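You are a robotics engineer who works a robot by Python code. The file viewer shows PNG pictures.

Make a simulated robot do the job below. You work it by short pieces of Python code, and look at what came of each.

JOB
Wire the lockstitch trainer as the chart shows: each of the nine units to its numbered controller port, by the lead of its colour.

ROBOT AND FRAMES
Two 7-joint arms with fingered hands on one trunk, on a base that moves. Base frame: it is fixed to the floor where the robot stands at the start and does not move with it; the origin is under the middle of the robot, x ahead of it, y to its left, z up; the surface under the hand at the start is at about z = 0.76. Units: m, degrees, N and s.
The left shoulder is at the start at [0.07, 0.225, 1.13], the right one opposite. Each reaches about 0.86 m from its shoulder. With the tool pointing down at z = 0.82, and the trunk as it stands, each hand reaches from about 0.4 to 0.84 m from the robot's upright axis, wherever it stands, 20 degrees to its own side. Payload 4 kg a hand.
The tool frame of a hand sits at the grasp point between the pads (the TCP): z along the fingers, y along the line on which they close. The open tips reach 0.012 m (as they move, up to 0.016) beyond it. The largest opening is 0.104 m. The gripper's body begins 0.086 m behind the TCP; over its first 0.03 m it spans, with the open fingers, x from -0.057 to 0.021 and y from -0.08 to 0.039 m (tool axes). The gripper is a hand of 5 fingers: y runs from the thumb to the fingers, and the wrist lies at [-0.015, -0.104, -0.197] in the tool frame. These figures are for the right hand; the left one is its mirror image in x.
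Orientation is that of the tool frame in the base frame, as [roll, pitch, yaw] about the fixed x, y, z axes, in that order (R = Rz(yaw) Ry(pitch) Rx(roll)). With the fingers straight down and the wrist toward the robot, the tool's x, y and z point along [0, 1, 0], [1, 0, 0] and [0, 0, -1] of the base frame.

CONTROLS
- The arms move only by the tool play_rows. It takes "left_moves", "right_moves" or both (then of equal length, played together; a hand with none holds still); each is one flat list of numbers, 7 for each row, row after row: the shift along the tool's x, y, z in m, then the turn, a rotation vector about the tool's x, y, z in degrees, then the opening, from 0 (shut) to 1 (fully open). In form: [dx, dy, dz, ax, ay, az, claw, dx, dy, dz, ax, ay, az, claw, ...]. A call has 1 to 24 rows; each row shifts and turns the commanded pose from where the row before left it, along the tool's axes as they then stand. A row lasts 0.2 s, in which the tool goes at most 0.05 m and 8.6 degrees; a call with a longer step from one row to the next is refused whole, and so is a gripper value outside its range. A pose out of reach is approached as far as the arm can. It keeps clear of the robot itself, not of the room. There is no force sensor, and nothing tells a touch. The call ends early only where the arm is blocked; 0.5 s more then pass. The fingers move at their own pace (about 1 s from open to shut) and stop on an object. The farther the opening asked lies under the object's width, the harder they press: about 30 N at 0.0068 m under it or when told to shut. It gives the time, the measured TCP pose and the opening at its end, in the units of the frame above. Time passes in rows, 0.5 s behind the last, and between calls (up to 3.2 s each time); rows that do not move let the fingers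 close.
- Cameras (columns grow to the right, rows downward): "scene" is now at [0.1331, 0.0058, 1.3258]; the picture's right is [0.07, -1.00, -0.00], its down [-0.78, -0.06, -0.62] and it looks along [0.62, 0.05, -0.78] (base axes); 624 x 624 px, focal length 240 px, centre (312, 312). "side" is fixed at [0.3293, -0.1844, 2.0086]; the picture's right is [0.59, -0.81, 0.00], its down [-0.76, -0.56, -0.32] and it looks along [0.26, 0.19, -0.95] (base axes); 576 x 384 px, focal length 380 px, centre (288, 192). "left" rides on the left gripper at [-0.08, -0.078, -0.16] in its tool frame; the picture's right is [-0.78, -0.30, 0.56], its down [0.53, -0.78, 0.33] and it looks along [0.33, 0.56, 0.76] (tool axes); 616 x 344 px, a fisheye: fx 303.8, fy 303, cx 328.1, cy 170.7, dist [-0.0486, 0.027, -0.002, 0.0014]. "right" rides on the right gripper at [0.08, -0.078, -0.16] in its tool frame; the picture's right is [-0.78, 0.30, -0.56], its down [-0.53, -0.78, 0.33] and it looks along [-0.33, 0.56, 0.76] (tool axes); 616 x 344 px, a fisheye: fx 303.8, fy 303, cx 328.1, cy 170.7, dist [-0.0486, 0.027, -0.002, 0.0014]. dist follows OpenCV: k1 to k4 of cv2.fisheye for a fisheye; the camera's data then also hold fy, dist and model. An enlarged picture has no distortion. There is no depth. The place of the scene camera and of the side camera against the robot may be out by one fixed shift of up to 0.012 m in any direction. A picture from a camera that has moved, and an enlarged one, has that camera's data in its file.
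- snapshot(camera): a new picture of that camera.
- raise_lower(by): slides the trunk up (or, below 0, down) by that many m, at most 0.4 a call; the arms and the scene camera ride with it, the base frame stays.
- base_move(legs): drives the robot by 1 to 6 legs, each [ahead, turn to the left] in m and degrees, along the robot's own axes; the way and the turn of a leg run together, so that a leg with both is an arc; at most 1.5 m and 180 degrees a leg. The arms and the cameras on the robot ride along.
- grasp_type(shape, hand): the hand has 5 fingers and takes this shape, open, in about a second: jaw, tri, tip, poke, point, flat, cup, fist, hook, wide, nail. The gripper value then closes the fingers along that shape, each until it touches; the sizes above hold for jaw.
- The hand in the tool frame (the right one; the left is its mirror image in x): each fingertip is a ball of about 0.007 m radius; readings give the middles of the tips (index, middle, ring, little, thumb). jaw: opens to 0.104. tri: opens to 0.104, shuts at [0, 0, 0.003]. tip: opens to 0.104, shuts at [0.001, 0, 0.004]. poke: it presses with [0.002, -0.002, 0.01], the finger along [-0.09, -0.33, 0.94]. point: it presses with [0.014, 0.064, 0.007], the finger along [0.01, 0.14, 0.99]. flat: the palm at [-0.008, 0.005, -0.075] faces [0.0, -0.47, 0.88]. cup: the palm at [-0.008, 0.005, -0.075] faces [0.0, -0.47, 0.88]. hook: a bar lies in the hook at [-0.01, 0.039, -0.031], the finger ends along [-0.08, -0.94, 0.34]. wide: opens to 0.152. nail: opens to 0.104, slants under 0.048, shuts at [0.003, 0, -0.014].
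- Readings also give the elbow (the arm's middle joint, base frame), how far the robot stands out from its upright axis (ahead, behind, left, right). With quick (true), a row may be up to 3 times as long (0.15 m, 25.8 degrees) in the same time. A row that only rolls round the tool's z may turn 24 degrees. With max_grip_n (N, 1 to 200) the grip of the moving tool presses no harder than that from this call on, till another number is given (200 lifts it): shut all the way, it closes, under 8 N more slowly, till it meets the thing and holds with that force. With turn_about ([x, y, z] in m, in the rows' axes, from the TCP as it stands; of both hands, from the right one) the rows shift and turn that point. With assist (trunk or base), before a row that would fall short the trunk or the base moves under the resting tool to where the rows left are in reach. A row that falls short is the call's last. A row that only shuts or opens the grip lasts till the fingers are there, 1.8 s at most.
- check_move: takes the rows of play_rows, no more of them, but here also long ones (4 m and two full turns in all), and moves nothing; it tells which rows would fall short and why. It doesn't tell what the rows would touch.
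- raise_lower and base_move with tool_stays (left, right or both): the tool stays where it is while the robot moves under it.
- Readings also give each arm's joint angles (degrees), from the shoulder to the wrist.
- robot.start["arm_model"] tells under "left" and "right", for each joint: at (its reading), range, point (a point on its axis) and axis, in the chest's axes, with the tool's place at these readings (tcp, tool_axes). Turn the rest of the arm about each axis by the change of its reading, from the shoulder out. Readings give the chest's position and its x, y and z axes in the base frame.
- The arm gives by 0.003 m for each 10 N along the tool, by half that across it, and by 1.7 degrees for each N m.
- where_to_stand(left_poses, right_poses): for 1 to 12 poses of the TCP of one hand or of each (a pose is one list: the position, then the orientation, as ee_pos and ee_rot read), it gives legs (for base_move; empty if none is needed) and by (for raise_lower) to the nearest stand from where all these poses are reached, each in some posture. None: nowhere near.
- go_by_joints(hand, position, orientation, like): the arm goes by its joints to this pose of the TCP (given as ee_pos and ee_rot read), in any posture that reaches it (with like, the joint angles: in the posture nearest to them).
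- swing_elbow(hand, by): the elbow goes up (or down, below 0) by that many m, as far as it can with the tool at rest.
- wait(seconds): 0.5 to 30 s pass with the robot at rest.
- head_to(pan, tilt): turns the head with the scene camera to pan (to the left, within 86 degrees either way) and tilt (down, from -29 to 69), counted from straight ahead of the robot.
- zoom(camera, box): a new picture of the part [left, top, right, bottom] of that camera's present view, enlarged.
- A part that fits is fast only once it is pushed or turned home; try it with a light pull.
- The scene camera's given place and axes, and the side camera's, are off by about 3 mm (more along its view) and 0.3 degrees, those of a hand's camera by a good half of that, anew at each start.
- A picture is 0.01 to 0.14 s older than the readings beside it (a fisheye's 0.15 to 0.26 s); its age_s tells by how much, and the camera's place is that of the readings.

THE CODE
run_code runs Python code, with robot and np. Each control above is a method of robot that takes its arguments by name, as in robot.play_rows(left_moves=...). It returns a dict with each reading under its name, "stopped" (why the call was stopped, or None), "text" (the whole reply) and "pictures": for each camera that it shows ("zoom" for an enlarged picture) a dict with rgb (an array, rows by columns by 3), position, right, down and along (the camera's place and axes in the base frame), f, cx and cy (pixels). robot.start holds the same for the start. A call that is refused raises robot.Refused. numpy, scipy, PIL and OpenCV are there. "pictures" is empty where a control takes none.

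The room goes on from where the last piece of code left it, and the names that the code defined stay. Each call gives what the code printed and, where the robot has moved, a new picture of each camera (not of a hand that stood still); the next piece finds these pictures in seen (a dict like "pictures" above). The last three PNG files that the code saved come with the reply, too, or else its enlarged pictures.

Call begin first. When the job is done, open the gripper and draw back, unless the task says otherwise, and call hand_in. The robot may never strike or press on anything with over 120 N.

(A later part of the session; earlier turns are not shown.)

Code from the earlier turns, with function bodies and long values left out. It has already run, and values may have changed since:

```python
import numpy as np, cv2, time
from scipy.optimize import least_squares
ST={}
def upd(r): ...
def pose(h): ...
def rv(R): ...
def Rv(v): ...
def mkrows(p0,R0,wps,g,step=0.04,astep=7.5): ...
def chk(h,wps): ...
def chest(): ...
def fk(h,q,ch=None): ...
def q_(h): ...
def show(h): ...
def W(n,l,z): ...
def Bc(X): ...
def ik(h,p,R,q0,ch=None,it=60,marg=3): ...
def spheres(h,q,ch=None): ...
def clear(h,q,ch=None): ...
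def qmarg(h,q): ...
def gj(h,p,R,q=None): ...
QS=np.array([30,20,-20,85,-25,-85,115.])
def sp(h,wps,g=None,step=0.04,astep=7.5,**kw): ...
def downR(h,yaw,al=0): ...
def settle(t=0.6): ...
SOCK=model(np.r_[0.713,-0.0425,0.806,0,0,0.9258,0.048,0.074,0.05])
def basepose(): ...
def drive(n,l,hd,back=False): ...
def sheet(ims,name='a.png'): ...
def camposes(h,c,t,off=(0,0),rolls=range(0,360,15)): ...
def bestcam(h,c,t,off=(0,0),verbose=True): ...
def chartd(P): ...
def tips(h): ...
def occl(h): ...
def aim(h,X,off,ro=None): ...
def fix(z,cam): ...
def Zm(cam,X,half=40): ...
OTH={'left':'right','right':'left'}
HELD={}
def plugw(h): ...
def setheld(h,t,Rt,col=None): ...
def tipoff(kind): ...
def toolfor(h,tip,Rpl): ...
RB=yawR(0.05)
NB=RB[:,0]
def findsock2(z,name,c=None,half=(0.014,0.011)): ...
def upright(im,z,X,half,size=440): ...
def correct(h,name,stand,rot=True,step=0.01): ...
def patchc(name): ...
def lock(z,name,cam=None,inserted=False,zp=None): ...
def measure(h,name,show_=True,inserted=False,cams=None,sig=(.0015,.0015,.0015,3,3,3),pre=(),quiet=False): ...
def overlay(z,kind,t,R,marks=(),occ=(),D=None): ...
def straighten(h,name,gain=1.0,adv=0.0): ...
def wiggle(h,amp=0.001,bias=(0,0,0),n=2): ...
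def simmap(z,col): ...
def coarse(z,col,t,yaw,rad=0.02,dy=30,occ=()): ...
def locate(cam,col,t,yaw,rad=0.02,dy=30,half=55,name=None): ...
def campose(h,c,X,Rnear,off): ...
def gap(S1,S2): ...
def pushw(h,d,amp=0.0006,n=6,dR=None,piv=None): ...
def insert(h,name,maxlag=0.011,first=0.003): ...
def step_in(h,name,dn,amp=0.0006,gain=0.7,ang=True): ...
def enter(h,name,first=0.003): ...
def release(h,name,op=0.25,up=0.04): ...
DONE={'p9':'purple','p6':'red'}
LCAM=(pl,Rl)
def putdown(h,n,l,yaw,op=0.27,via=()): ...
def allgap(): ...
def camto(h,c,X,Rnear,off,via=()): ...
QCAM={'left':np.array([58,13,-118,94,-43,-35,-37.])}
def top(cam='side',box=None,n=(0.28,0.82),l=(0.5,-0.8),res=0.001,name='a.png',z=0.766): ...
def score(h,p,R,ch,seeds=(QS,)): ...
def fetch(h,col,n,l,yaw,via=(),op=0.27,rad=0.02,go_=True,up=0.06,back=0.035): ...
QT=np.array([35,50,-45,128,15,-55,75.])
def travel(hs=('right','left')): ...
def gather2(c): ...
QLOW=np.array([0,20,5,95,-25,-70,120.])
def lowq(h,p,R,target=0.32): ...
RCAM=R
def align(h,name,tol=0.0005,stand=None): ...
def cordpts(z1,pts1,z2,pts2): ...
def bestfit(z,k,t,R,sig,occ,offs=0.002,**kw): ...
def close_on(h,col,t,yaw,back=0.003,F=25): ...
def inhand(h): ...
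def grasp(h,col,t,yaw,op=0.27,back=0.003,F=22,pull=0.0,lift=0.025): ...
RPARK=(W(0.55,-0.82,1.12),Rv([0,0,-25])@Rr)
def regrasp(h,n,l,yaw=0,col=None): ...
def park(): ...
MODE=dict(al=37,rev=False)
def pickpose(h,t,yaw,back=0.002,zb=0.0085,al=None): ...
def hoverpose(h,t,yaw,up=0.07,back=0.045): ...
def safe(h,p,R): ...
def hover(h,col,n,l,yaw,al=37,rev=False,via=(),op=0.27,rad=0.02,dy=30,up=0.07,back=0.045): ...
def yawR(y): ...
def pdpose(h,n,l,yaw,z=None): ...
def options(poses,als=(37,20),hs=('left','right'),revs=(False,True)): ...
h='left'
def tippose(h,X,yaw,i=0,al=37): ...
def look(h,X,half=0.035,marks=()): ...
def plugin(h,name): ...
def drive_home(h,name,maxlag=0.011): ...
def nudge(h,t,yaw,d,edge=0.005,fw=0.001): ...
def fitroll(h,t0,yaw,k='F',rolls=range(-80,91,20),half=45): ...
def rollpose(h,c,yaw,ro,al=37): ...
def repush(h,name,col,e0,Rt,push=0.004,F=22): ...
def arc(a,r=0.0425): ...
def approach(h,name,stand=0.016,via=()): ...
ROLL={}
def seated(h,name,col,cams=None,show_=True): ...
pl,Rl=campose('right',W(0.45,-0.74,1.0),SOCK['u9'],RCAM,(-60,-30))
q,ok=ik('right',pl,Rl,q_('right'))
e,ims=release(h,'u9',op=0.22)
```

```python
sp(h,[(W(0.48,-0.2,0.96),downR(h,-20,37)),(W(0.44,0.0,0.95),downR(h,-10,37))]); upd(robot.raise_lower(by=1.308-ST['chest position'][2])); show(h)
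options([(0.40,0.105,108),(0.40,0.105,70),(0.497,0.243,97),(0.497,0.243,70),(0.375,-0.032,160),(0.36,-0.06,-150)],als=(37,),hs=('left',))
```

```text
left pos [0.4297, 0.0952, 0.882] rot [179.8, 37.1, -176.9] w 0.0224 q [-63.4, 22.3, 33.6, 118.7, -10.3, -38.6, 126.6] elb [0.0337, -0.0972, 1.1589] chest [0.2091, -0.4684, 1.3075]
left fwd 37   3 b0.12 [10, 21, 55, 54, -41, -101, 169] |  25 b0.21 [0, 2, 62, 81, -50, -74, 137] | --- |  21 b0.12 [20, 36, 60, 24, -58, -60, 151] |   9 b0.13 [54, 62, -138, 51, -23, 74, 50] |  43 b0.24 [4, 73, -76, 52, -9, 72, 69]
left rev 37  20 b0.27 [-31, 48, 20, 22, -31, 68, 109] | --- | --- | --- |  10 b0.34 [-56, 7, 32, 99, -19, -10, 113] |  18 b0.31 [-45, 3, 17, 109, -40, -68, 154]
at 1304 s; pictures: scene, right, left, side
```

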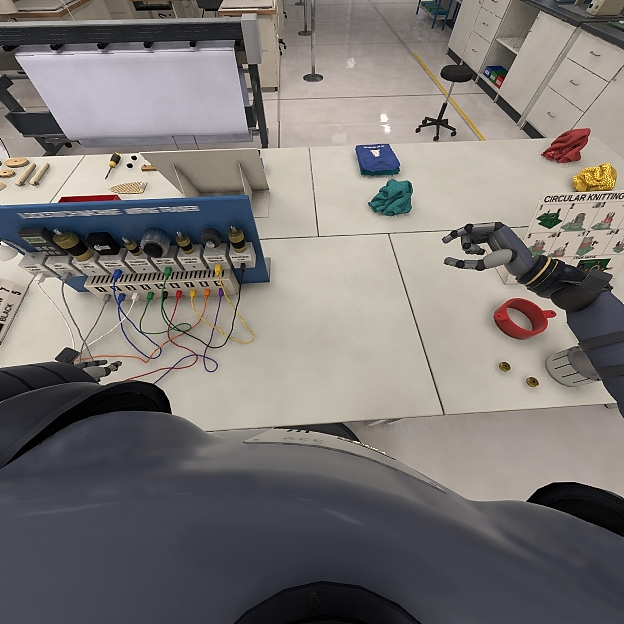

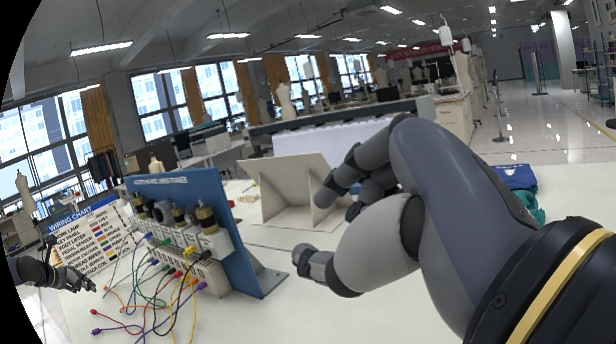

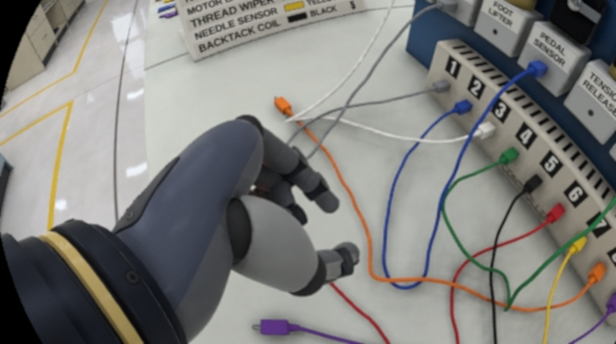

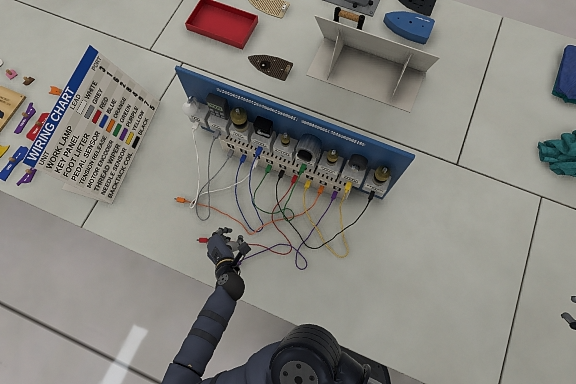

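```python
print(QT, {hh:np.round(Bc(fk(hh,QT)[0]),3) for hh in ('left','right')}, np.round(basepose(),3))
upd(robot.raise_lower(by=0.115))
travel(); settle()
print(np.round(Bc(pose('left')[0]),3),np.round(Bc(pose('right')[0]),3))
```

```text
[ 35.  50. -45. 128.  15. -55.  75.] {'left': array([ 0.659, -0.532,  1.113]), 'right': array([ 0.592, -0.772,  1.113])} [  0.095  -0.501 -15.7  ]
right pos [0.7516, -0.616, 1.2284] rot [149.9, -23.7, 97.6] w 0.0279 q [34.3, 49.4, -44.7, 127.9, 14.3, -55.0, 74.5] elb [0.3969, -0.9458, 1.2455] chest [0.2095, -0.4693, 1.4244]
left pos [0.7634, -0.3702, 1.2295] rot [150.1, 24.0, 77.4] w 0.0224 q [35.1, 49.8, -45.1, 128.0, 14.9, -55.1, 75.0] elb [0.4397, -0.0123, 1.2475] chest [0.2087, -0.4702, 1.4231]
[np.float64(1.188), np.float64(1.186)] [0.579, 0.27, 0.544, 0.543]
[ 0.66  -0.534  1.229] [ 0.593 -0.77   1.228]
at 1314 s; pictures: scene, right, left, side
```

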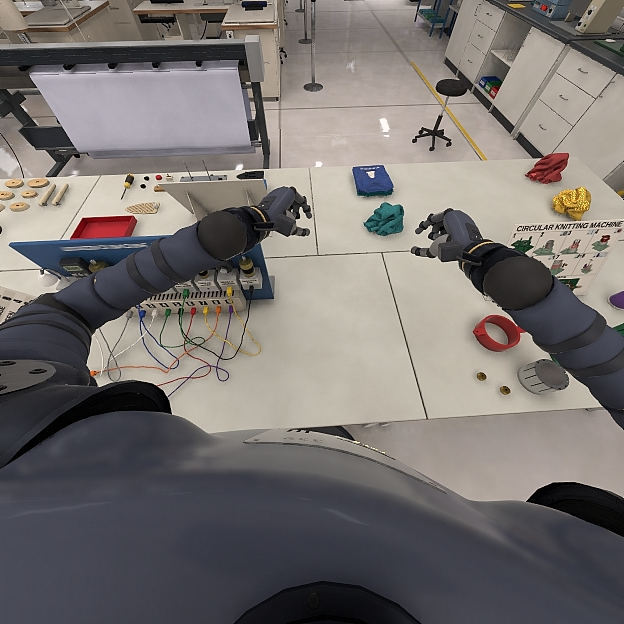

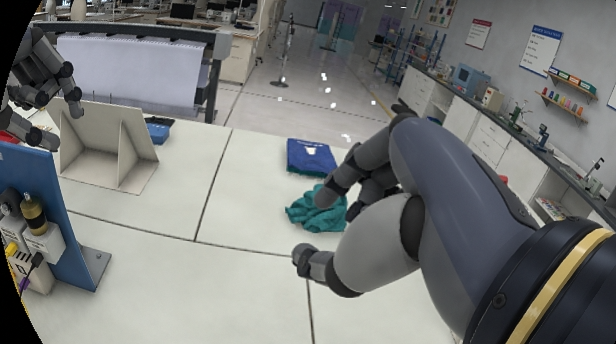

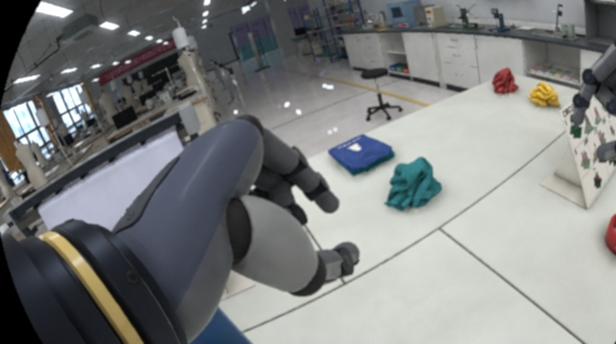

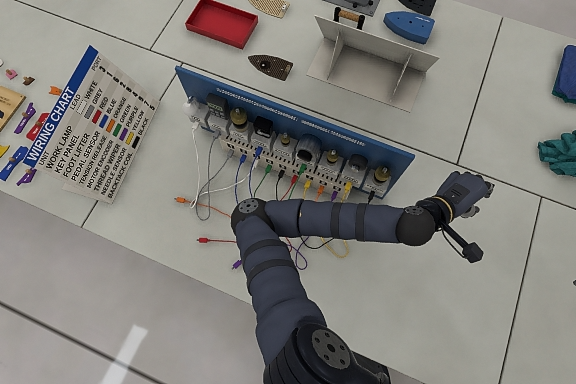

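```python
upd(robot.base_move(legs=[[-0.18,0]])); print(np.round(basepose(),3))
r=drive(-0.08,0.218,6)
if not r.get('stopped'):
    n0,l0,h0=basepose(); upd(robot.base_move(legs=[[float((0.08-n0)/np.cos(np.radians(h0))),0]])); print(np.round(basepose(),3))
upd(robot.head_to(pan=-25,tilt=60)); print(LCAM, QCAM)
```

```text
[ -0.072  -0.456 -15.7  ]
base [-0.084  0.209  7.7  ]
[0.084 0.226 7.8  ]
(array([0.4855, 0.2811, 0.9406]), array([[-0.4269, -0.0599,  0.9023],
       [-0.7306, -0.5652, -0.3832],
       [ 0.5329, -0.8228,  0.1975]])) {'left': array([  58.,   13., -118.,   94.,  -43.,  -35.,  -37.]), 'right': array([  51.5061,    2.8303, -111.3977,   60.1235,   35.3572,   33.9488,   71.1568])}
at 1332 s; pictures: scene, right, left, side
```

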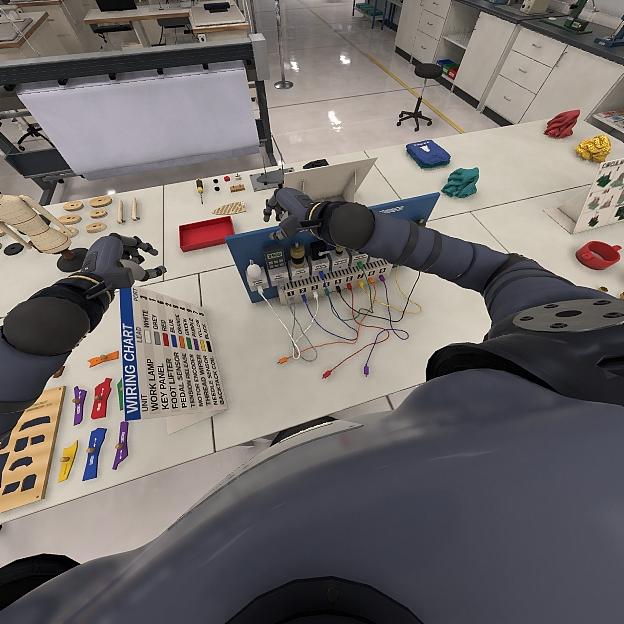

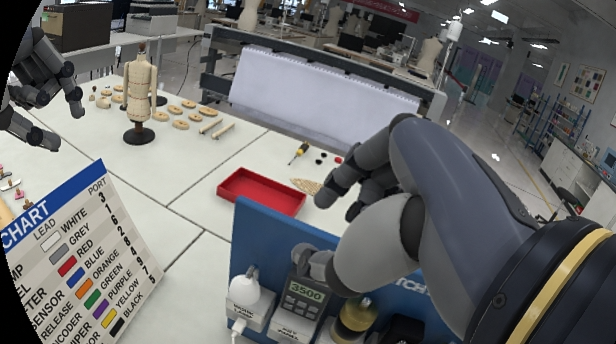

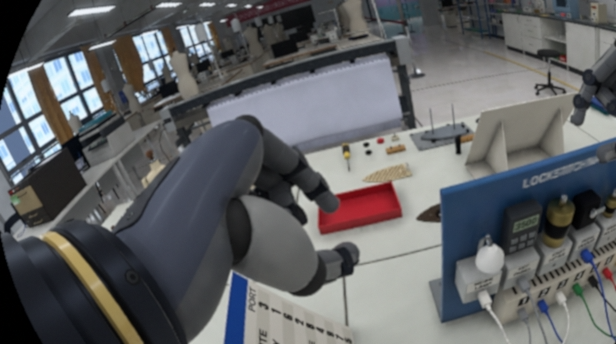

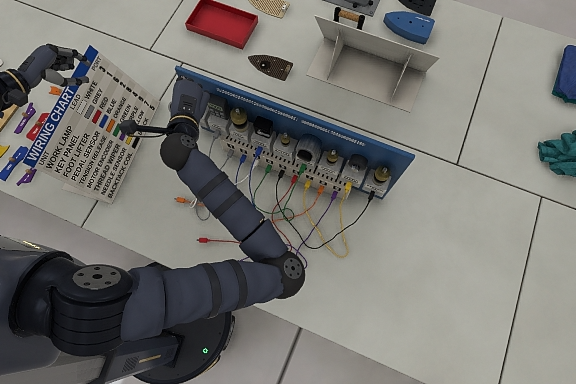

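```python
h='right'; MODE.update(al=37,rev=False,roll=0)
print(np.round(Bc(pose(h)[0]),3), np.round(rv(pose(h)[1].T@downR(h,60,37))))
c,C=chest(); ch=(np.array([c[0],c[1],1.33]),C)
for nm,(n_,l_,yw) in dict(purple=(0.375,-0.032,160),red=(0.40,0.105,108),orange=(0.497,0.243,97)).items():
    p,R=pickpose(h,W(n_,l_,0),yw); out=[]
    for s in (QLOW,QS,np.array([20,40,-30,90,20,-30,60.]),np.array([-40,45,20,90,100,-70,-60.]),np.array([20,60,-80,100,0,20,80.])):
        q,ok=ik(h,p,R,s,ch)
        if ok: out.append((round(qmarg(h,q)),np.round(q).astype(int).tolist()))
    print(nm,out)
for nm in ('u3','u5','u7'):
    q,ok=ik(h,SOCK[nm]-0.016*NB,downR(h,0,37),QLOW,ch); print(nm,ok,np.round(q),round(qmarg(h,q)))
```

```text
[0.642 0.184 1.227] [ 4.  1. 43.]
purple [(55, [12, 58, -58, 74, -55, 60, 105]), (56, [14, 59, -61, 74, -53, 59, 104]), (9, [61, 54, -138, 74, 2, 46, 73]), (35, [-7, 42, -15, 74, 94, -80, -67]), (38, [44, 60, -109, 74, -23, 49, 89])]
red [(45, [-5, 56, -55, 99, -10, -1, 92]), (45, [-5, 56, -55, 99, -2, -1, 83]), (45, [-6, 55, -54, 99, 32, -1, 50]), (37, [-29, 24, -5, 99, 73, -38, -23]), (45, [-6, 55, -55, 99, 13, -1, 69])]
orange [(52, [8, 33, -57, 92, -1, -22, 85]), (52, [8, 33, -58, 92, -2, -22, 86]), (50, [0, 27, -44, 92, 13, -23, 60]), (30, [-12, 7, -15, 92, 34, -34, 10]), (52, [5, 32, -53, 92, 3, -22, 78])]
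u3 True [ 18.  -4. -20.  85. -47. -91. 125.] 19
u5 True [ 12.  10.  -9.  94. -34. -84. 117.] 31
u7 True [  8.  24.   3.  92. -19. -73. 111.] 42
at 1332 s; pictures: none, as the robot has not moved
```

```python
w=[(W(0.55,0.10,1.17),pose(h)[1]@Rv([2,0,20])),(W(0.45,0.0,1.0),downR(h,70,37))]
print(chk(h,w)[:200]); sp(h,w,g=0.25); show(h)
upd(robot.raise_lower(by=1.33-ST['chest position'][2])); print(np.round(clear('left',q_('left')),3))
t,y,im,good=hover(h,'purple',0.375,-0.032,160,al=37,rad=0.02,op=0.25,via=[(W(0.42,-0.04,0.88),downR(h,115,37))]); print(good,y); show(h)
```

```text
every row is in reach
right fingertips at the last pose, as now bent (base frame): [[0.459, 0.101, 0.998], [0.43, 0.065, 1.033], [0.425, 0.048, 1.029], [0.422, 0.035, 1.028], [0.416, 0.105, 0.998]]
right pos [0.4366, 0.0993, 1.0002] rot [-179.8, -37.0, 83.0] w 0.0253 q [-37.2, 74.8, -24.6, 127.2, -35.5, -34.6, 147.0] elb [0.2479, -0.253, 1.3387] chest [0.0271, 0.242, 1.4229]
[0.09  0.207 0.33 ]
locate purple score 0.78 [ 0.3704 -0.0305  0.7682] [155.8  -0.8  -0.4] [(62, 69)]
True 155.79499617331322
right pos [0.4229, 0.0484, 0.8432] rot [-180.0, -36.7, 173.1] w 0.0254 q [2.2, 56.9, -28.6, 80.6, -69.8, 75.4, 118.3] elb [0.292, -0.1869, 1.1434] chest [0.0283, 0.2436, 1.3294]
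at 1339 s; pictures: scene, right, left, side, a.png
```

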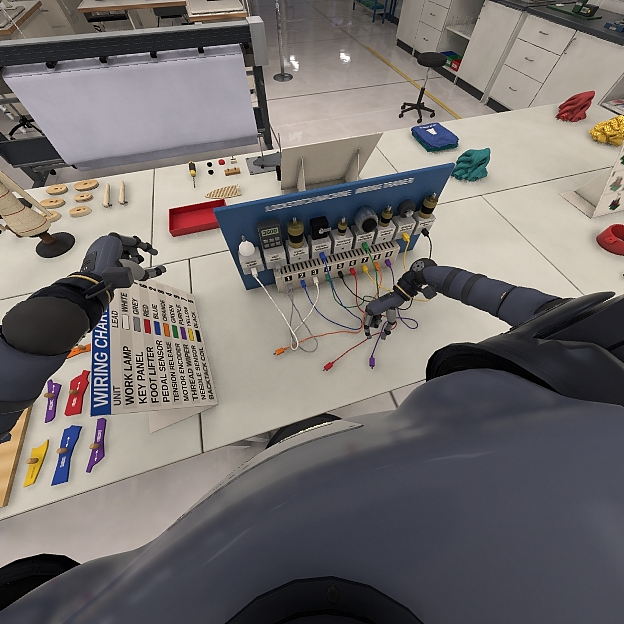

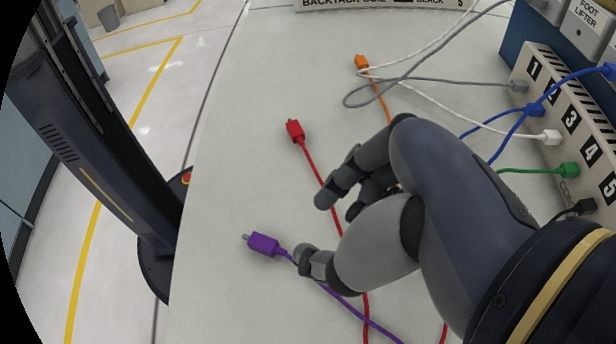

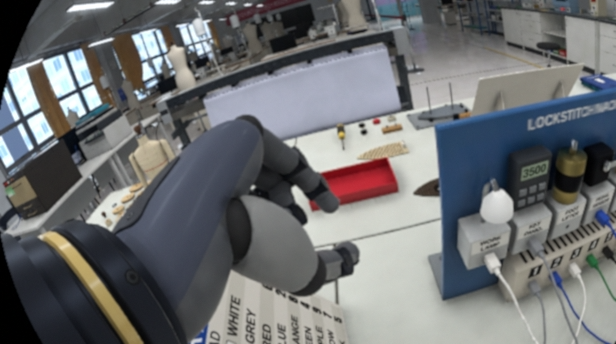

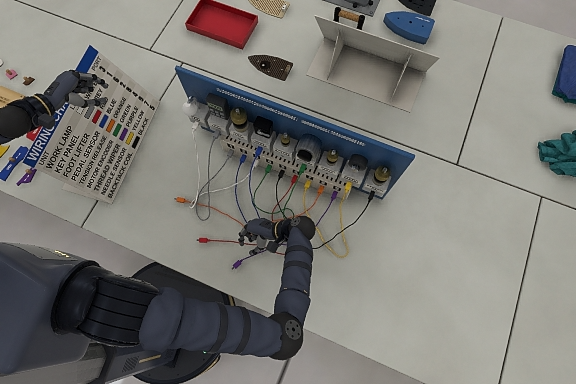

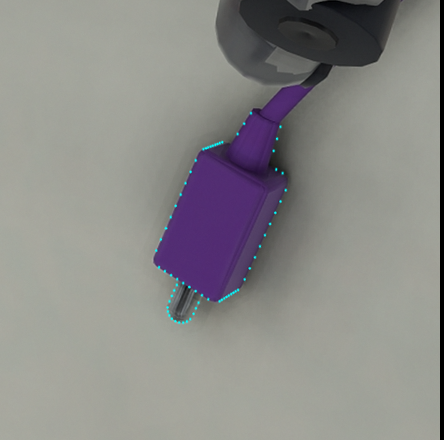

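```python
ok,im2=grasp(h,'purple',t,y,op=0.25,back=0.003); print(ok); sheet([im2],'b.png')
assert ok
for ww in [pdpose(h,0.385,-0.035,145,0.84),pdpose(h,0.41,-0.04,112,0.88),pdpose(h,0.45,-0.09,60,0.92),pdpose(h,0.52,-0.17,10,0.95),pdpose(h,0.595,-0.19,0,0.95)]:
    sp(h,[ww],step=0.025); print(np.round(q_(h)))
settle(); im=inhand(h); sheet([im2,im],'b.png'); show(h)
```

```text
refit [-2.1  0.9  0. ] [155.9  -0.5  -0.1] [(52, 56)]
 held w 0.0087 inhand [ 3.  -2.2  7.2] [154.6  -0.7  -0.5] [(47, 50)]
  w1 0.0094 [0.0017, 0.01, 0.0035] [0.0011, -0.0152, 0.0028]
True
[-14.  62. -22.  91. -64.  60. 124.]
[-46.  67.   1. 105. -50.  29. 134.]
[-30.  96. -44. 124. 125.  45.   9.]
Traceback (most recent call last):
  File "code213", line 4, in <module>
    sp(h,[ww],step=0.025); print(np.round(q_(h)))
    ~~^^^^^^^^^^^^^^^^^^^
  File "code24", line 4, in sp
    if not t.startswith('every'): raise RuntimeError(t.split('\n')[0])
                                  ^^^^^^^^^^^^^^^^^^^^^^^^^^^^^^^^^^^^
RuntimeError: right hand would fall short: row 1 (row 1: joint 5 at its end (1 is at the shoulder); short by 0.025 m and 12.0 degrees; another posture of the arm reaches the last pose; with assist the robot looks for a place from which the rows are in reach)
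at 1353 s; pictures: scene, right, side, b.png
```

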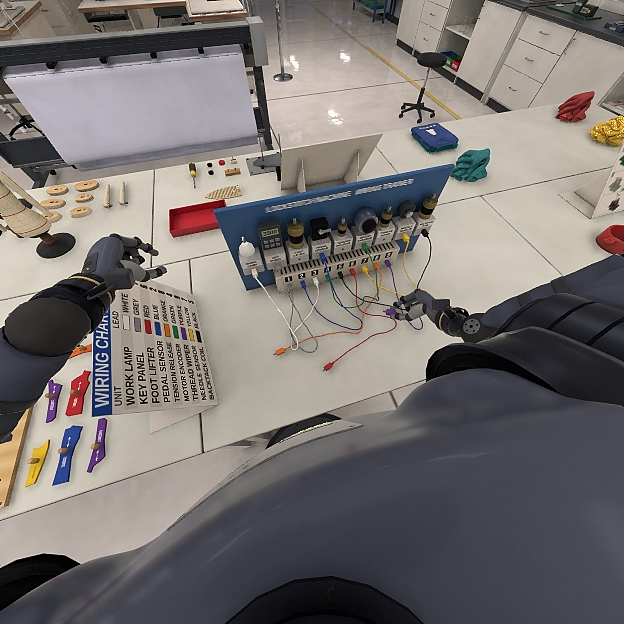

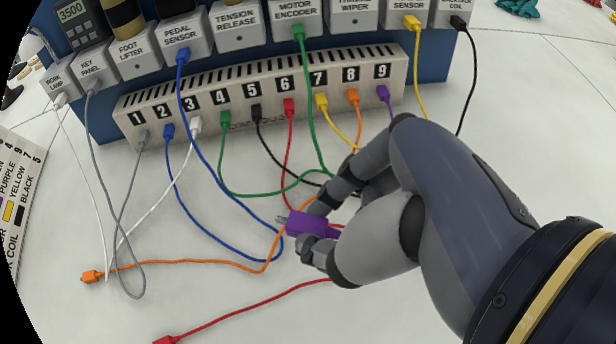

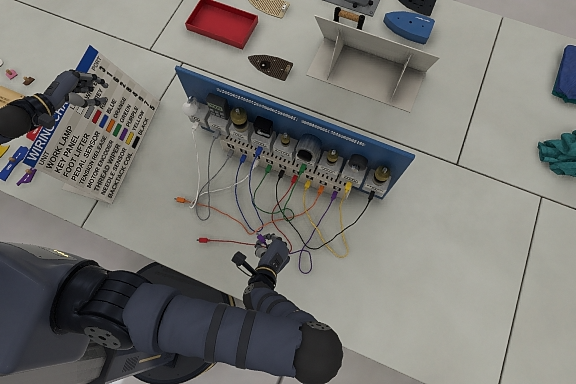

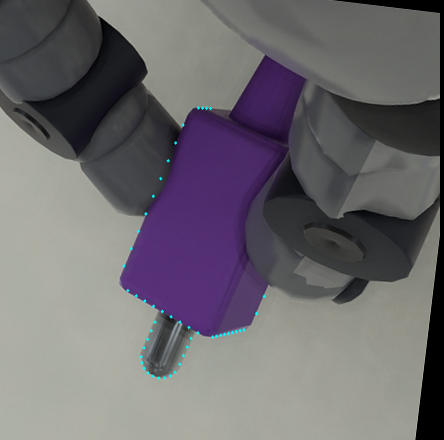

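```python
def singular(h,n,l,z,y0=108,seed=np.array([-5,56,-55,99.])):
    def res(x):
        q=np.r_[x[:4],0,0,x[4]]; p,R=pdpose(h,n,l,x[5],z); pp,RR,_,_=fk(h,q)
        return np.r_[(pp-p)*100,np.radians(rv(R@RR.T))*30]
    r=least_squares(res,np.r_[seed,80,y0]); return np.round(r.x),round(r.cost,3)
for pos in [(0.45,-0.09,0.92),(0.42,-0.04,0.86),(0.42,0.03,0.85),(0.40,0.05,0.82),(0.45,0.05,0.85),(0.48,0.0,0.85),(0.40,0.1,0.82)]:
    print(pos,singular(h,*pos))
show(h)
```

```text
(0.45, -0.09, 0.92) (array([-72.,  66.,  23., 116., 107.,  77.]), np.float64(0.0))
(0.42, -0.04, 0.86) (array([-53.,  61.,  -1., 112.,  94.,  83.]), np.float64(0.0))
(0.42, 0.03, 0.85) (array([-25.,  69., -32., 111.,  93.,  99.]), np.float64(0.0))
(0.4, 0.05, 0.82) (array([-23.,  64., -36., 108.,  87., 100.]), np.float64(0.0))
(0.45, 0.05, 0.85) (array([  0.,  71., -55., 108.,  97., 103.]), np.float64(0.0))
(0.48, 0.0, 0.85) (array([-16.,  70., -36., 105., 101.,  92.]), np.float64(0.0))
(0.4, 0.1, 0.82) (array([  9.,  65., -70., 107.,  89., 113.]), np.float64(0.0))
right pos [0.4613, 0.0074, 0.9226] rot [-179.8, -37.7, 74.4] w 0.0075 q [-29.8, 95.9, -44.3, 123.6, 125.3, 44.6, 9.2] elb [0.3109, -0.2437, 1.3417] chest [0.028, 0.2423, 1.3321]
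at 1353 s; pictures: none, as the robot has not moved
```

```python
x,_=singular(h,0.42,0.02,0.88); print(x)
p,R=pdpose(h,0.42,0.02,x[5]-4,0.88)
print(chk(h,[(p,R)])[:100]); sp(h,[(p,R)],step=0.02,astep=4); settle(); show(h)
q0=q_(h); qs,ok=ik(h,p,R,np.r_[x[:4],-30,-4,x[4]+30]); print(ok,np.round(qs))
dev=[np.linalg.norm(fk(h,q0+(qs-q0)*s)[0]-p) for s in np.linspace(0,1,11)]; print(np.round(dev,3))
```

```text
[-34.  74. -22. 116.  95.  99.]
every row is in reach
right fingertips at the last pose, as now bent (base frame): [[0.415, 0.117, 0
right pos [0.4065, 0.1092, 0.8836] rot [-179.5, -37.9, 109.2] w 0.0087 q [-21.8, 79.4, -40.3, 117.3, 106.9, 10.8, -6.1] elb [0.2743, -0.2479, 1.2581] chest [0.0276, 0.2432, 1.334]
True [-38.  72. -19. 117. -30.  -3. 126.]
[0.003 0.014 0.022 0.028 0.031 0.032 0.029 0.025 0.018 0.01  0.   ]
at 1356 s; pictures: scene, right, side
```

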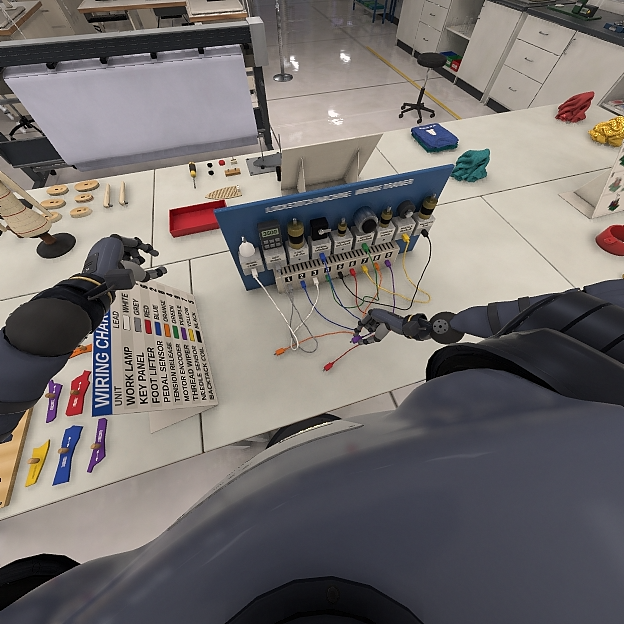

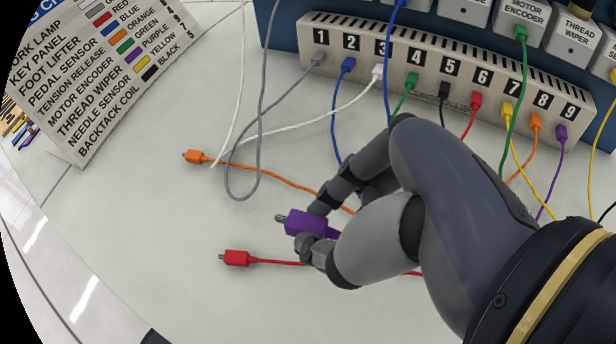

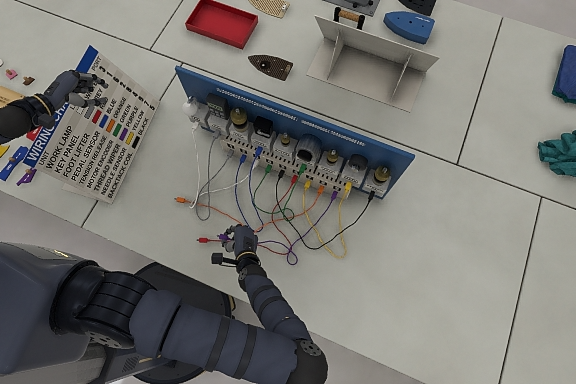

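```python
p,R=pdpose(h,0.42,0.01,82,0.885); qs,ok=ik(h,p,R,np.array([-38,62,-15,117,-25,-12,115.])); print(ok,np.round(qs))
print(np.round([np.linalg.norm(fk(h,q0+(qs-q0)*s)[0]-p) for s in np.linspace(0,1,11)],3))
gj(h,p,R,qs)
assert q_(h)[5]<0 and abs(q_(h)[4])<60
for ww in [pdpose(h,0.46,-0.05,50,0.91),pdpose(h,0.52,-0.15,15,0.94),pdpose(h,0.595,-0.19,0,0.95)]:
    sp(h,[ww],step=0.025); print(np.round(q_(h)))
settle(); im=inhand(h); sheet([im],'b.png'); show(h)
```

```text
True [-49.  64.  -7. 121. -23. -12. 119.]
[0.012 0.028 0.042 0.051 0.056 0.057 0.053 0.045 0.033 0.018 0.   ]
Traceback (most recent call last):
  File "code216", line 3, in <module>
    gj(h,p,R,qs)
    ~~^^^^^^^^^^
  File "code22", line 12, in gj
    r=upd(robot.go_by_joints(hand=h,position=[float(x) for x in p],orientation=[float(x) for x in R2eul(R)],**kw)); show(h); return r
          ~~~~~~~~~~~~~~~~~~^^^^^^^^^^^^^^^^^^^^^^^^^^^^^^^^^^^^^^^^^^^^^^^^^^^^^^^^^^^^^^^^^^^^^^^^^^^^^^^^^^^^^
Refused: it found no way there; nothing moved
at 1356 s; pictures: scene, side
```

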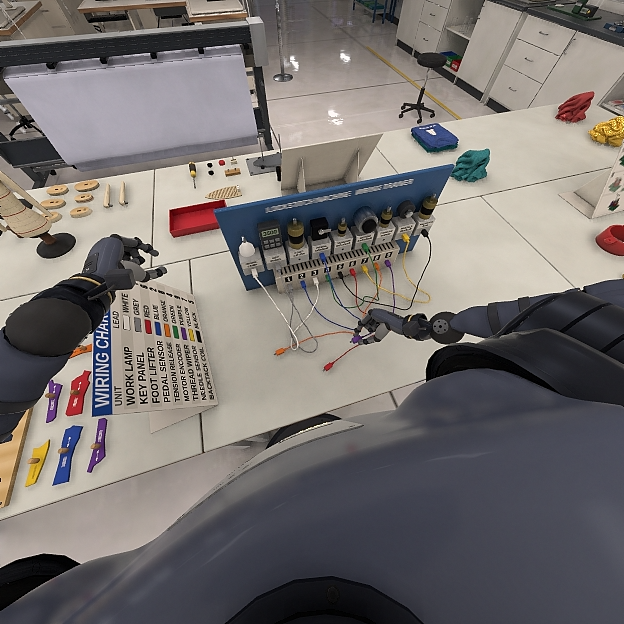

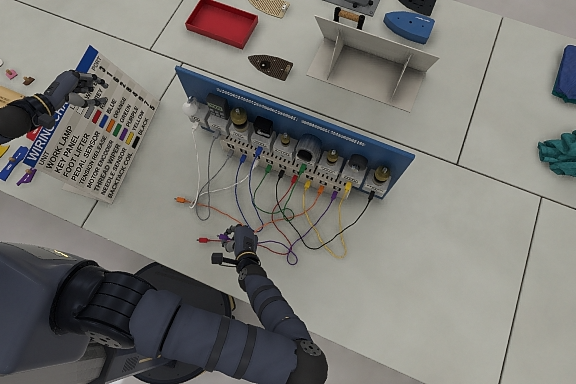

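```python
p,R=pose(h); qs,ok=ik(h,p,R,np.array([-38,72,-19,117,-30,-3,126.])); print(ok,np.round(qs))
print(np.round([(fk(h,q0+(qs-q0)*s)[0]-p)[2] for s in np.linspace(0,1,11)],3))
gj(h,p,R,qs)
if abs(q_(h)[4])<60:
    for ww in [pdpose(h,0.43,0.01,80,0.885),pdpose(h,0.46,-0.04,55,0.90)]:
        sp(h,[ww],step=0.02,astep=5); print(np.round(q_(h)))
```

```text
True [-38.  72. -19. 117. -30.  -3. 126.]
[ 0.002  0.008  0.011  0.012  0.012  0.01   0.007  0.004  0.001 -0.     0.   ]
Traceback (most recent call last):
  File "code217", line 3, in <module>
    gj(h,p,R,qs)
    ~~^^^^^^^^^^
  File "code22", line 12, in gj
    r=upd(robot.go_by_joints(hand=h,position=[float(x) for x in p],orientation=[float(x) for x in R2eul(R)],**kw)); show(h); return r
          ~~~~~~~~~~~~~~~~~~^^^^^^^^^^^^^^^^^^^^^^^^^^^^^^^^^^^^^^^^^^^^^^^^^^^^^^^^^^^^^^^^^^^^^^^^^^^^^^^^^^^^^
Refused: it found no way there; nothing moved
at 1356 s; pictures: scene, side
```

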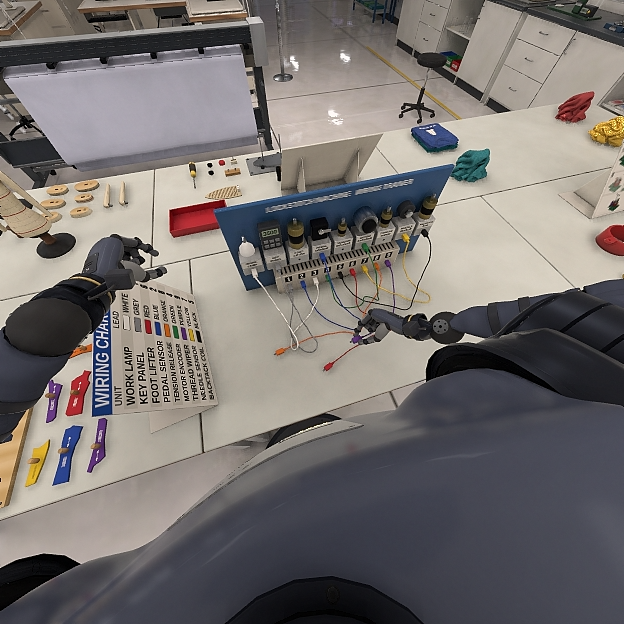

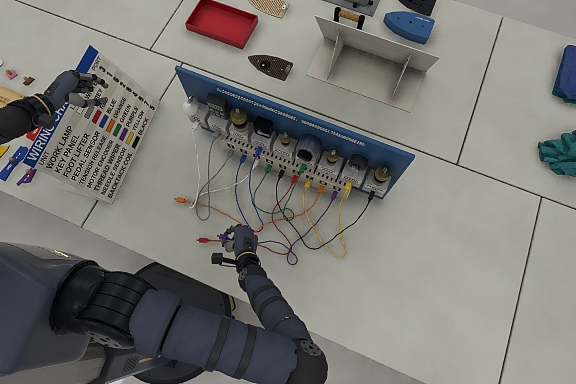

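```python
x,_=singular(h,0.42,0.02,0.88)
p,R=pdpose(h,0.42,0.02,x[5],0.88); sp(h,[(p,R)],step=0.02,astep=2); print(np.round(q_(h)),ST['right_elbow'])
for i in range(4):
    r=upd(robot.swing_elbow(hand=h,by=-0.04)); print(np.round(q_(h)),ST['right_elbow'],r['stopped'])
```

```text
[-22.  80. -38. 117.  96.   8.   4.] [0.2775, -0.2478, 1.2579]
[-34.  75. -23. 116.  99.   2.  -2.] [0.2503, -0.2487, 1.244] None
[-34.  74. -22. 116.  99.   1.  -3.] [0.2472, -0.2522, 1.2423] None
[-35.  73. -22. 116. 100.   0.  -4.] [0.2455, -0.2501, 1.2409] None
[-35.  73. -21. 116. 100.   0.  -4.] [0.2439, -0.2529, 1.2388] None
at 1360 s; pictures: scene, right, side
```

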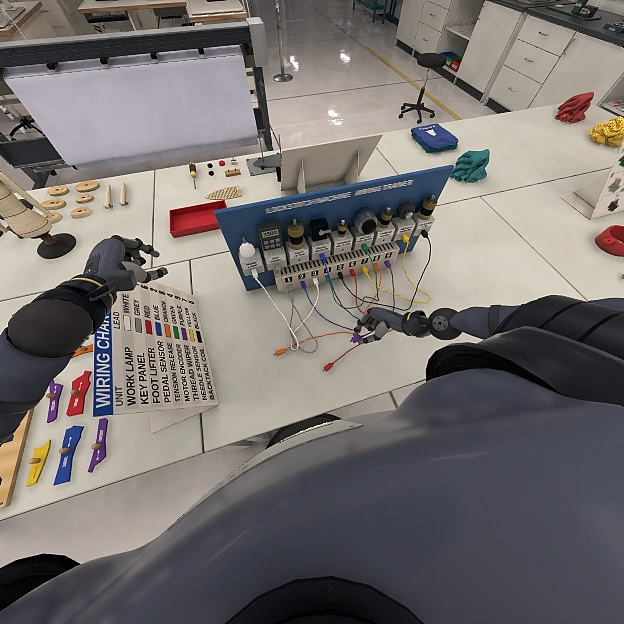

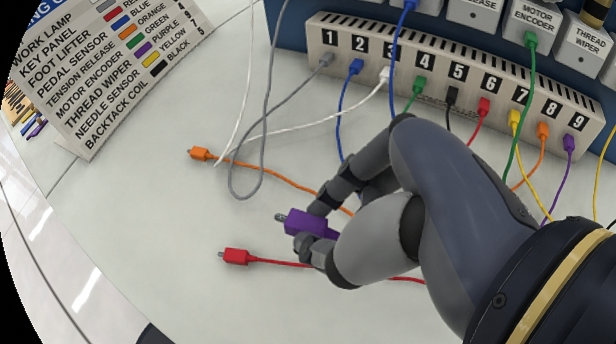

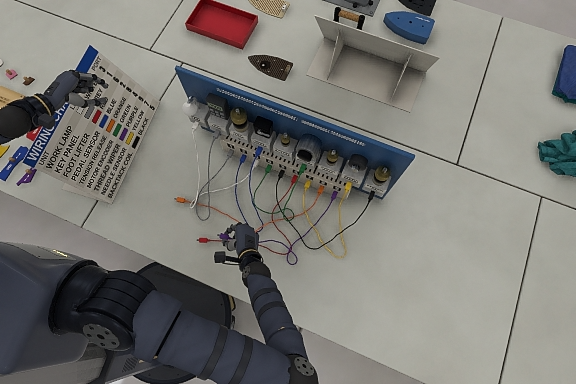

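```python
p0,R0=pose(h); q1=q_(h).copy(); pa,Ra,_,_=fk(h,q1); q1[5]=-12; pb,Rb,_,_=fk(h,q1)
print(np.round(Bc(pb-pa),3))
sp(h,[(p0+pb-pa,Rb@Ra.T@R0)],step=0.012,astep=3); print(np.round(q_(h)))
for i in range(3):
    r=upd(robot.swing_elbow(hand=h,by=-0.06)); print(np.round(q_(h)),ST['right_elbow'],r['stopped'])
```

```text
[-0.046  0.006 -0.011]
[-36.  72. -20. 116.  97. -13.  -2.]
[-43.  55.  -1. 116.  86. -31.  -1.] [0.1641, -0.2335, 1.1832] None
[-41.  36.  10. 116.  78. -51.  -6.] [0.0975, -0.1898, 1.1235] None
[-34.  15.  23. 116.  68. -73. -13.] [0.058, -0.0864, 1.0622] None
at 1365 s; pictures: scene, right, side
```

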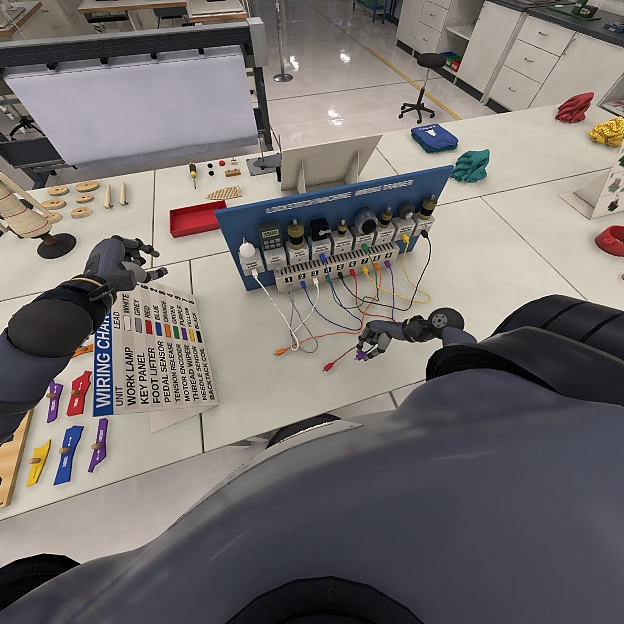

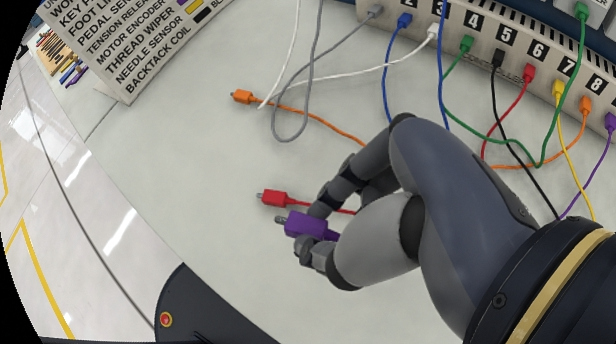

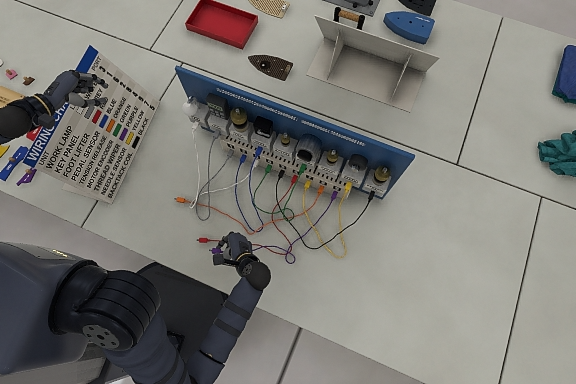

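```python
for ww in [pdpose(h,0.43,0.0,85,0.89),pdpose(h,0.47,-0.06,50,0.91),pdpose(h,0.52,-0.15,15,0.94),pdpose(h,0.595,-0.19,0,0.95)]:
    sp(h,[ww],step=0.025); print(np.round(q_(h)))
settle(); im=inhand(h); sheet([im],'b.png'); show(h)
for c in [(0.43,0.24,1.03),(0.43,0.20,1.04),(0.40,0.20,1.03)]:
    pl,Rl=campose('left',W(*c),SOCK['u7'],LCAM[1],(60,-30)); ql,ok=ik('left',pl,Rl,QCAM['left']); print(c,np.round(Bc(pl),3),ok,np.round(ql),np.round(clear('left',ql),3),chk('left',[(pl+W(0,0.1,0.2),Rl),(pl,Rl)])[:150].replace('\n',' '))
```

```text
[-37.  12.  26. 119.  65. -55.  -5.]
[-38.   4.  27. 127.  32. -43.  36.]
[-24.  -1.  29. 127.  -6. -57.  73.]
[ -9.  10.  20. 116. -20. -71.  95.]
 held w 0.0083 inhand [ 4.2 -2.8  7.6] [-1.8  1.5  0.1] [(46, 50)]
right pos [0.6162, -0.0518, 0.9553] rot [-180.0, -37.9, 14.6] w 0.0083 q [-9.2, 10.1, 20.3, 115.7, -20.4, -71.3, 94.7] elb [0.165, -0.0142, 1.0138] chest [0.0274, 0.2434, 1.3361]
(0.43, 0.24, 1.03) [0.51  0.062 1.048] True [  65.    3. -115.  106.  -22.  -51.  -50.] [0.132 0.224 0.235] left hand would fall short: row 3, 4 (row 3: the arm would meet the robot's body; short by 0.055 m and 32.0 degrees; another posture of the arm reache
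(0.43, 0.2, 1.04) [0.517 0.025 1.052] True [  66.   -5. -114.  100.  -15.  -54.  -52.] [0.167 0.217 0.239] left hand would fall short: row 3, 4 (row 3: the arm would meet the robot's body; short by 0.073 m and 37.0 degrees; another posture of the arm reache
(0.4, 0.2, 1.03) [0.495 0.03  1.047] True [  61.   -5. -115.  102.  -20.  -61.  -53.] [0.155 0.239 0.233] left hand would fall short: row 3, 4 (row 3: the arm would meet the robot's body; short by 0.072 m and 37.0 degrees; another posture of the arm reache
at 1371 s; pictures: scene, right, side, b.png
```

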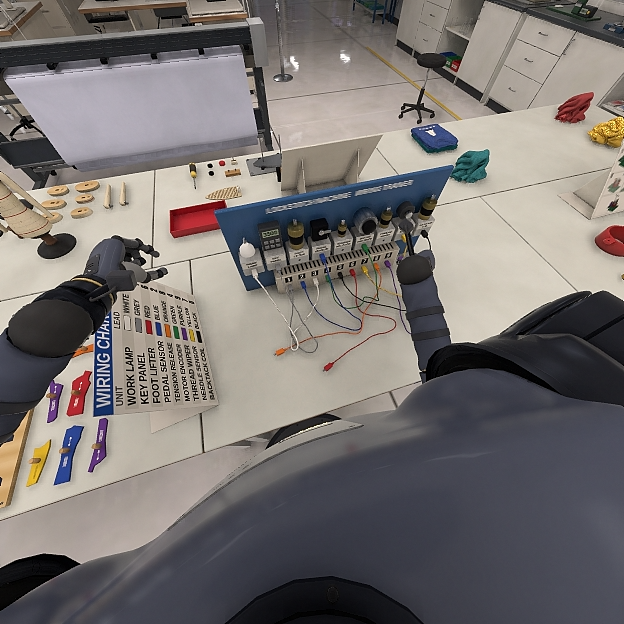

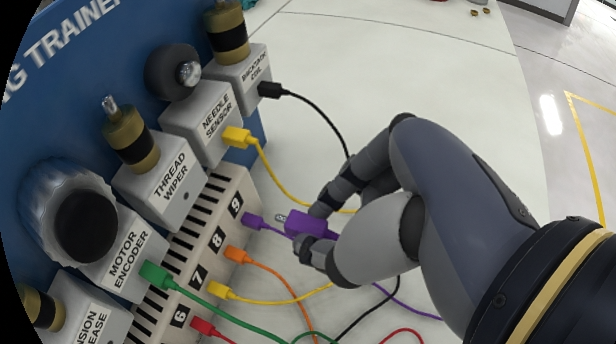

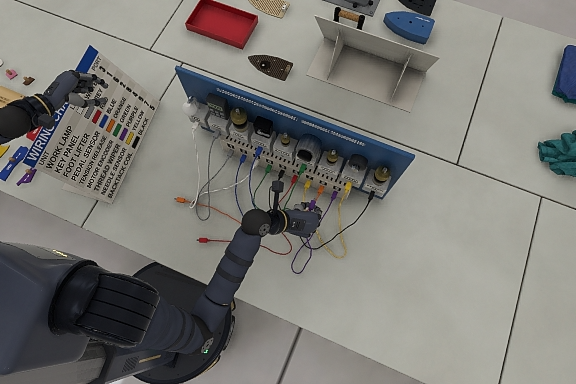

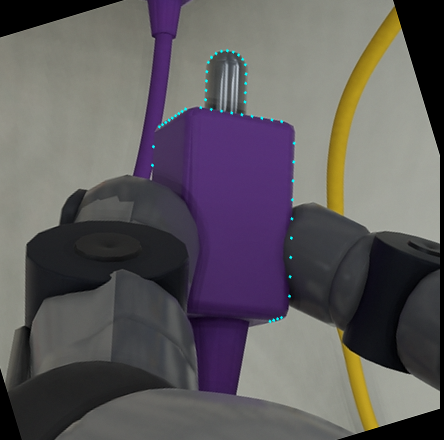

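```python
Mb=RB@np.diag([1,-1,1.])@RB.T
RCL=Mb@RCAM@np.diag([-1,1,1.]); print(np.linalg.det(RCL))
def trycam(hh,c,X,Rn,off,via):
    pl,Rl=campose(hh,W(*c),X,Rn,off); q=q_(hh); out=[]
    wp=[(pl+np.array(v),Rl) for v in via]+[(pl,Rl)]; _,ps=mkrows(*pose(hh),wp,0.2,0.04,7.5); mn=np.array([9,9,9.])
    for pp,RR in ps:
        q,ok=ik(hh,pp,RR,q); mn=np.minimum(mn,clear(hh,q))
    o=OTH[hh]; g=gap(np.vstack([spheres(o,q_(o)),np.r_[pose(o)[0],0.03]]),np.vstack([spheres(hh,q),np.r_[pl,0.03]]))
    print(c,'tcp',np.round(Bc(pl),3),ok,np.round(q),'minclear',np.round(mn,3),'gap',round(g,3),chk(hh,wp)[:110].replace('\n',' '))
for c in [(0.43,0.26,1.03),(0.45,0.30,1.03),(0.47,0.26,1.04)]:
    trycam('left',c,SOCK['u7'],RCL,(60,-30),[W(0.02,0.15,0.18)])
import inspect
```

```text
0.9999999999999992
(0.43, 0.26, 1.03) tcp [0.536 0.126 0.934] True [ 44.  18. -95.  78.  56.  21.  40.] minclear [0.021 0.102 0.153] gap 0.209 every row is in reach left fingertips at the last pose, as now bent (base frame): [[0.511, 0.24, 0.941], [0.48
(0.45, 0.3, 1.03) tcp [0.546 0.158 0.935] True [  56.   19. -111.   75.   61.   32.   48.] minclear [0.043 0.09  0.153] gap 0.237 every row is in reach left fingertips at the last pose, as now bent (base frame): [[0.513, 0.272, 0.942], [0.4
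(0.47, 0.26, 1.04) tcp [0.565 0.121 0.939] True [  60.   12. -116.   71.   71.   32.   45.] minclear [0.08  0.07  0.161] gap 0.211 every row is in reach left fingertips at the last pose, as now bent (base frame): [[0.54, 0.24, 0.946], [0.518
at 1371 s; pictures: scene, side
```

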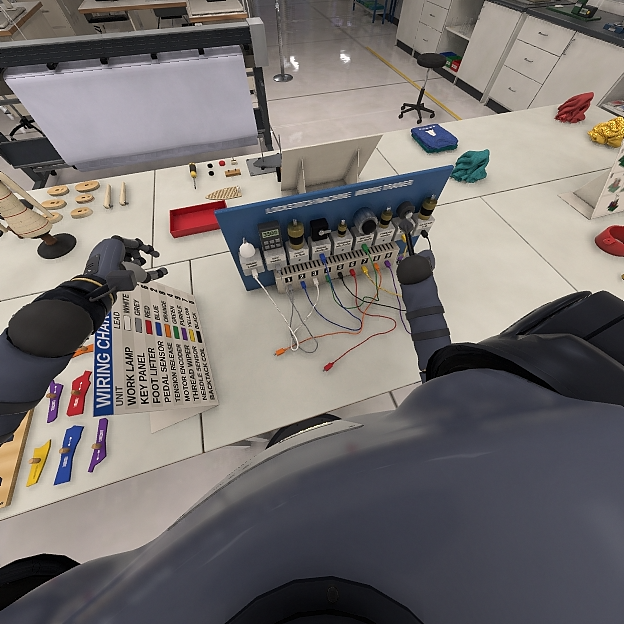

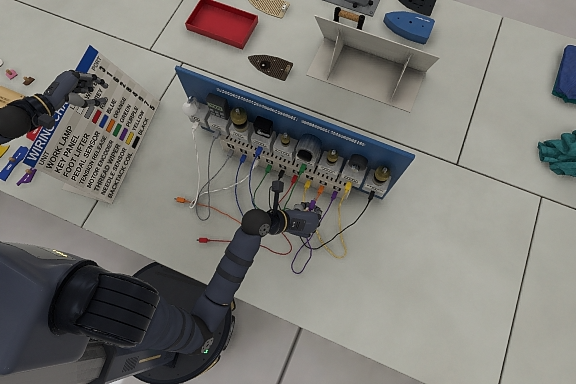

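```python
def staged(hh,wps,nrow=3,minc=0.035):
    _,ps=mkrows(*pose(hh),wps,0.2,0.035,7.0)
    for i in list(range(nrow-1,len(ps)-1,nrow))+[len(ps)-1]:
        q,ok=ik(hh,*ps[i],q_(hh)); k=0
        while clear(hh,q)[0]<minc+0.02 and k<2:
            upd(robot.swing_elbow(hand=hh,by=0.04)); q,ok=ik(hh,*ps[i],q_(hh)); k+=1
        if min(clear(hh,q)[:2])<minc: print('too close',np.round(clear(hh,q),3)); return False
        sp(hh,[ps[i]],step=0.035,astep=7.0); print(np.round(q_(hh)),np.round(clear(hh,q_(hh)),3),round(allgap(),3))
    settle(); return True
pl,Rl=campose('left',W(0.46,0.27,1.05),SOCK['u7'],RCL,(60,-30))
print(staged('left',[(pl+W(0.02,0.15,0.2),Rl),(pl,Rl)]))
```

```text
[ 38.  52. -50. 122.  34. -34.  66.] [0.098 0.176 0.349] 0.408
[ 58.  53. -75. 113.  72.  -8.  39.] [0.118 0.149 0.377] 0.357
[ 42.  39. -58. 103. 117. -23. -14.] [0.042 0.107 0.32 ] 0.299
too close [0.028 0.081 0.271]
False
at 1376 s; pictures: scene, left, side
```

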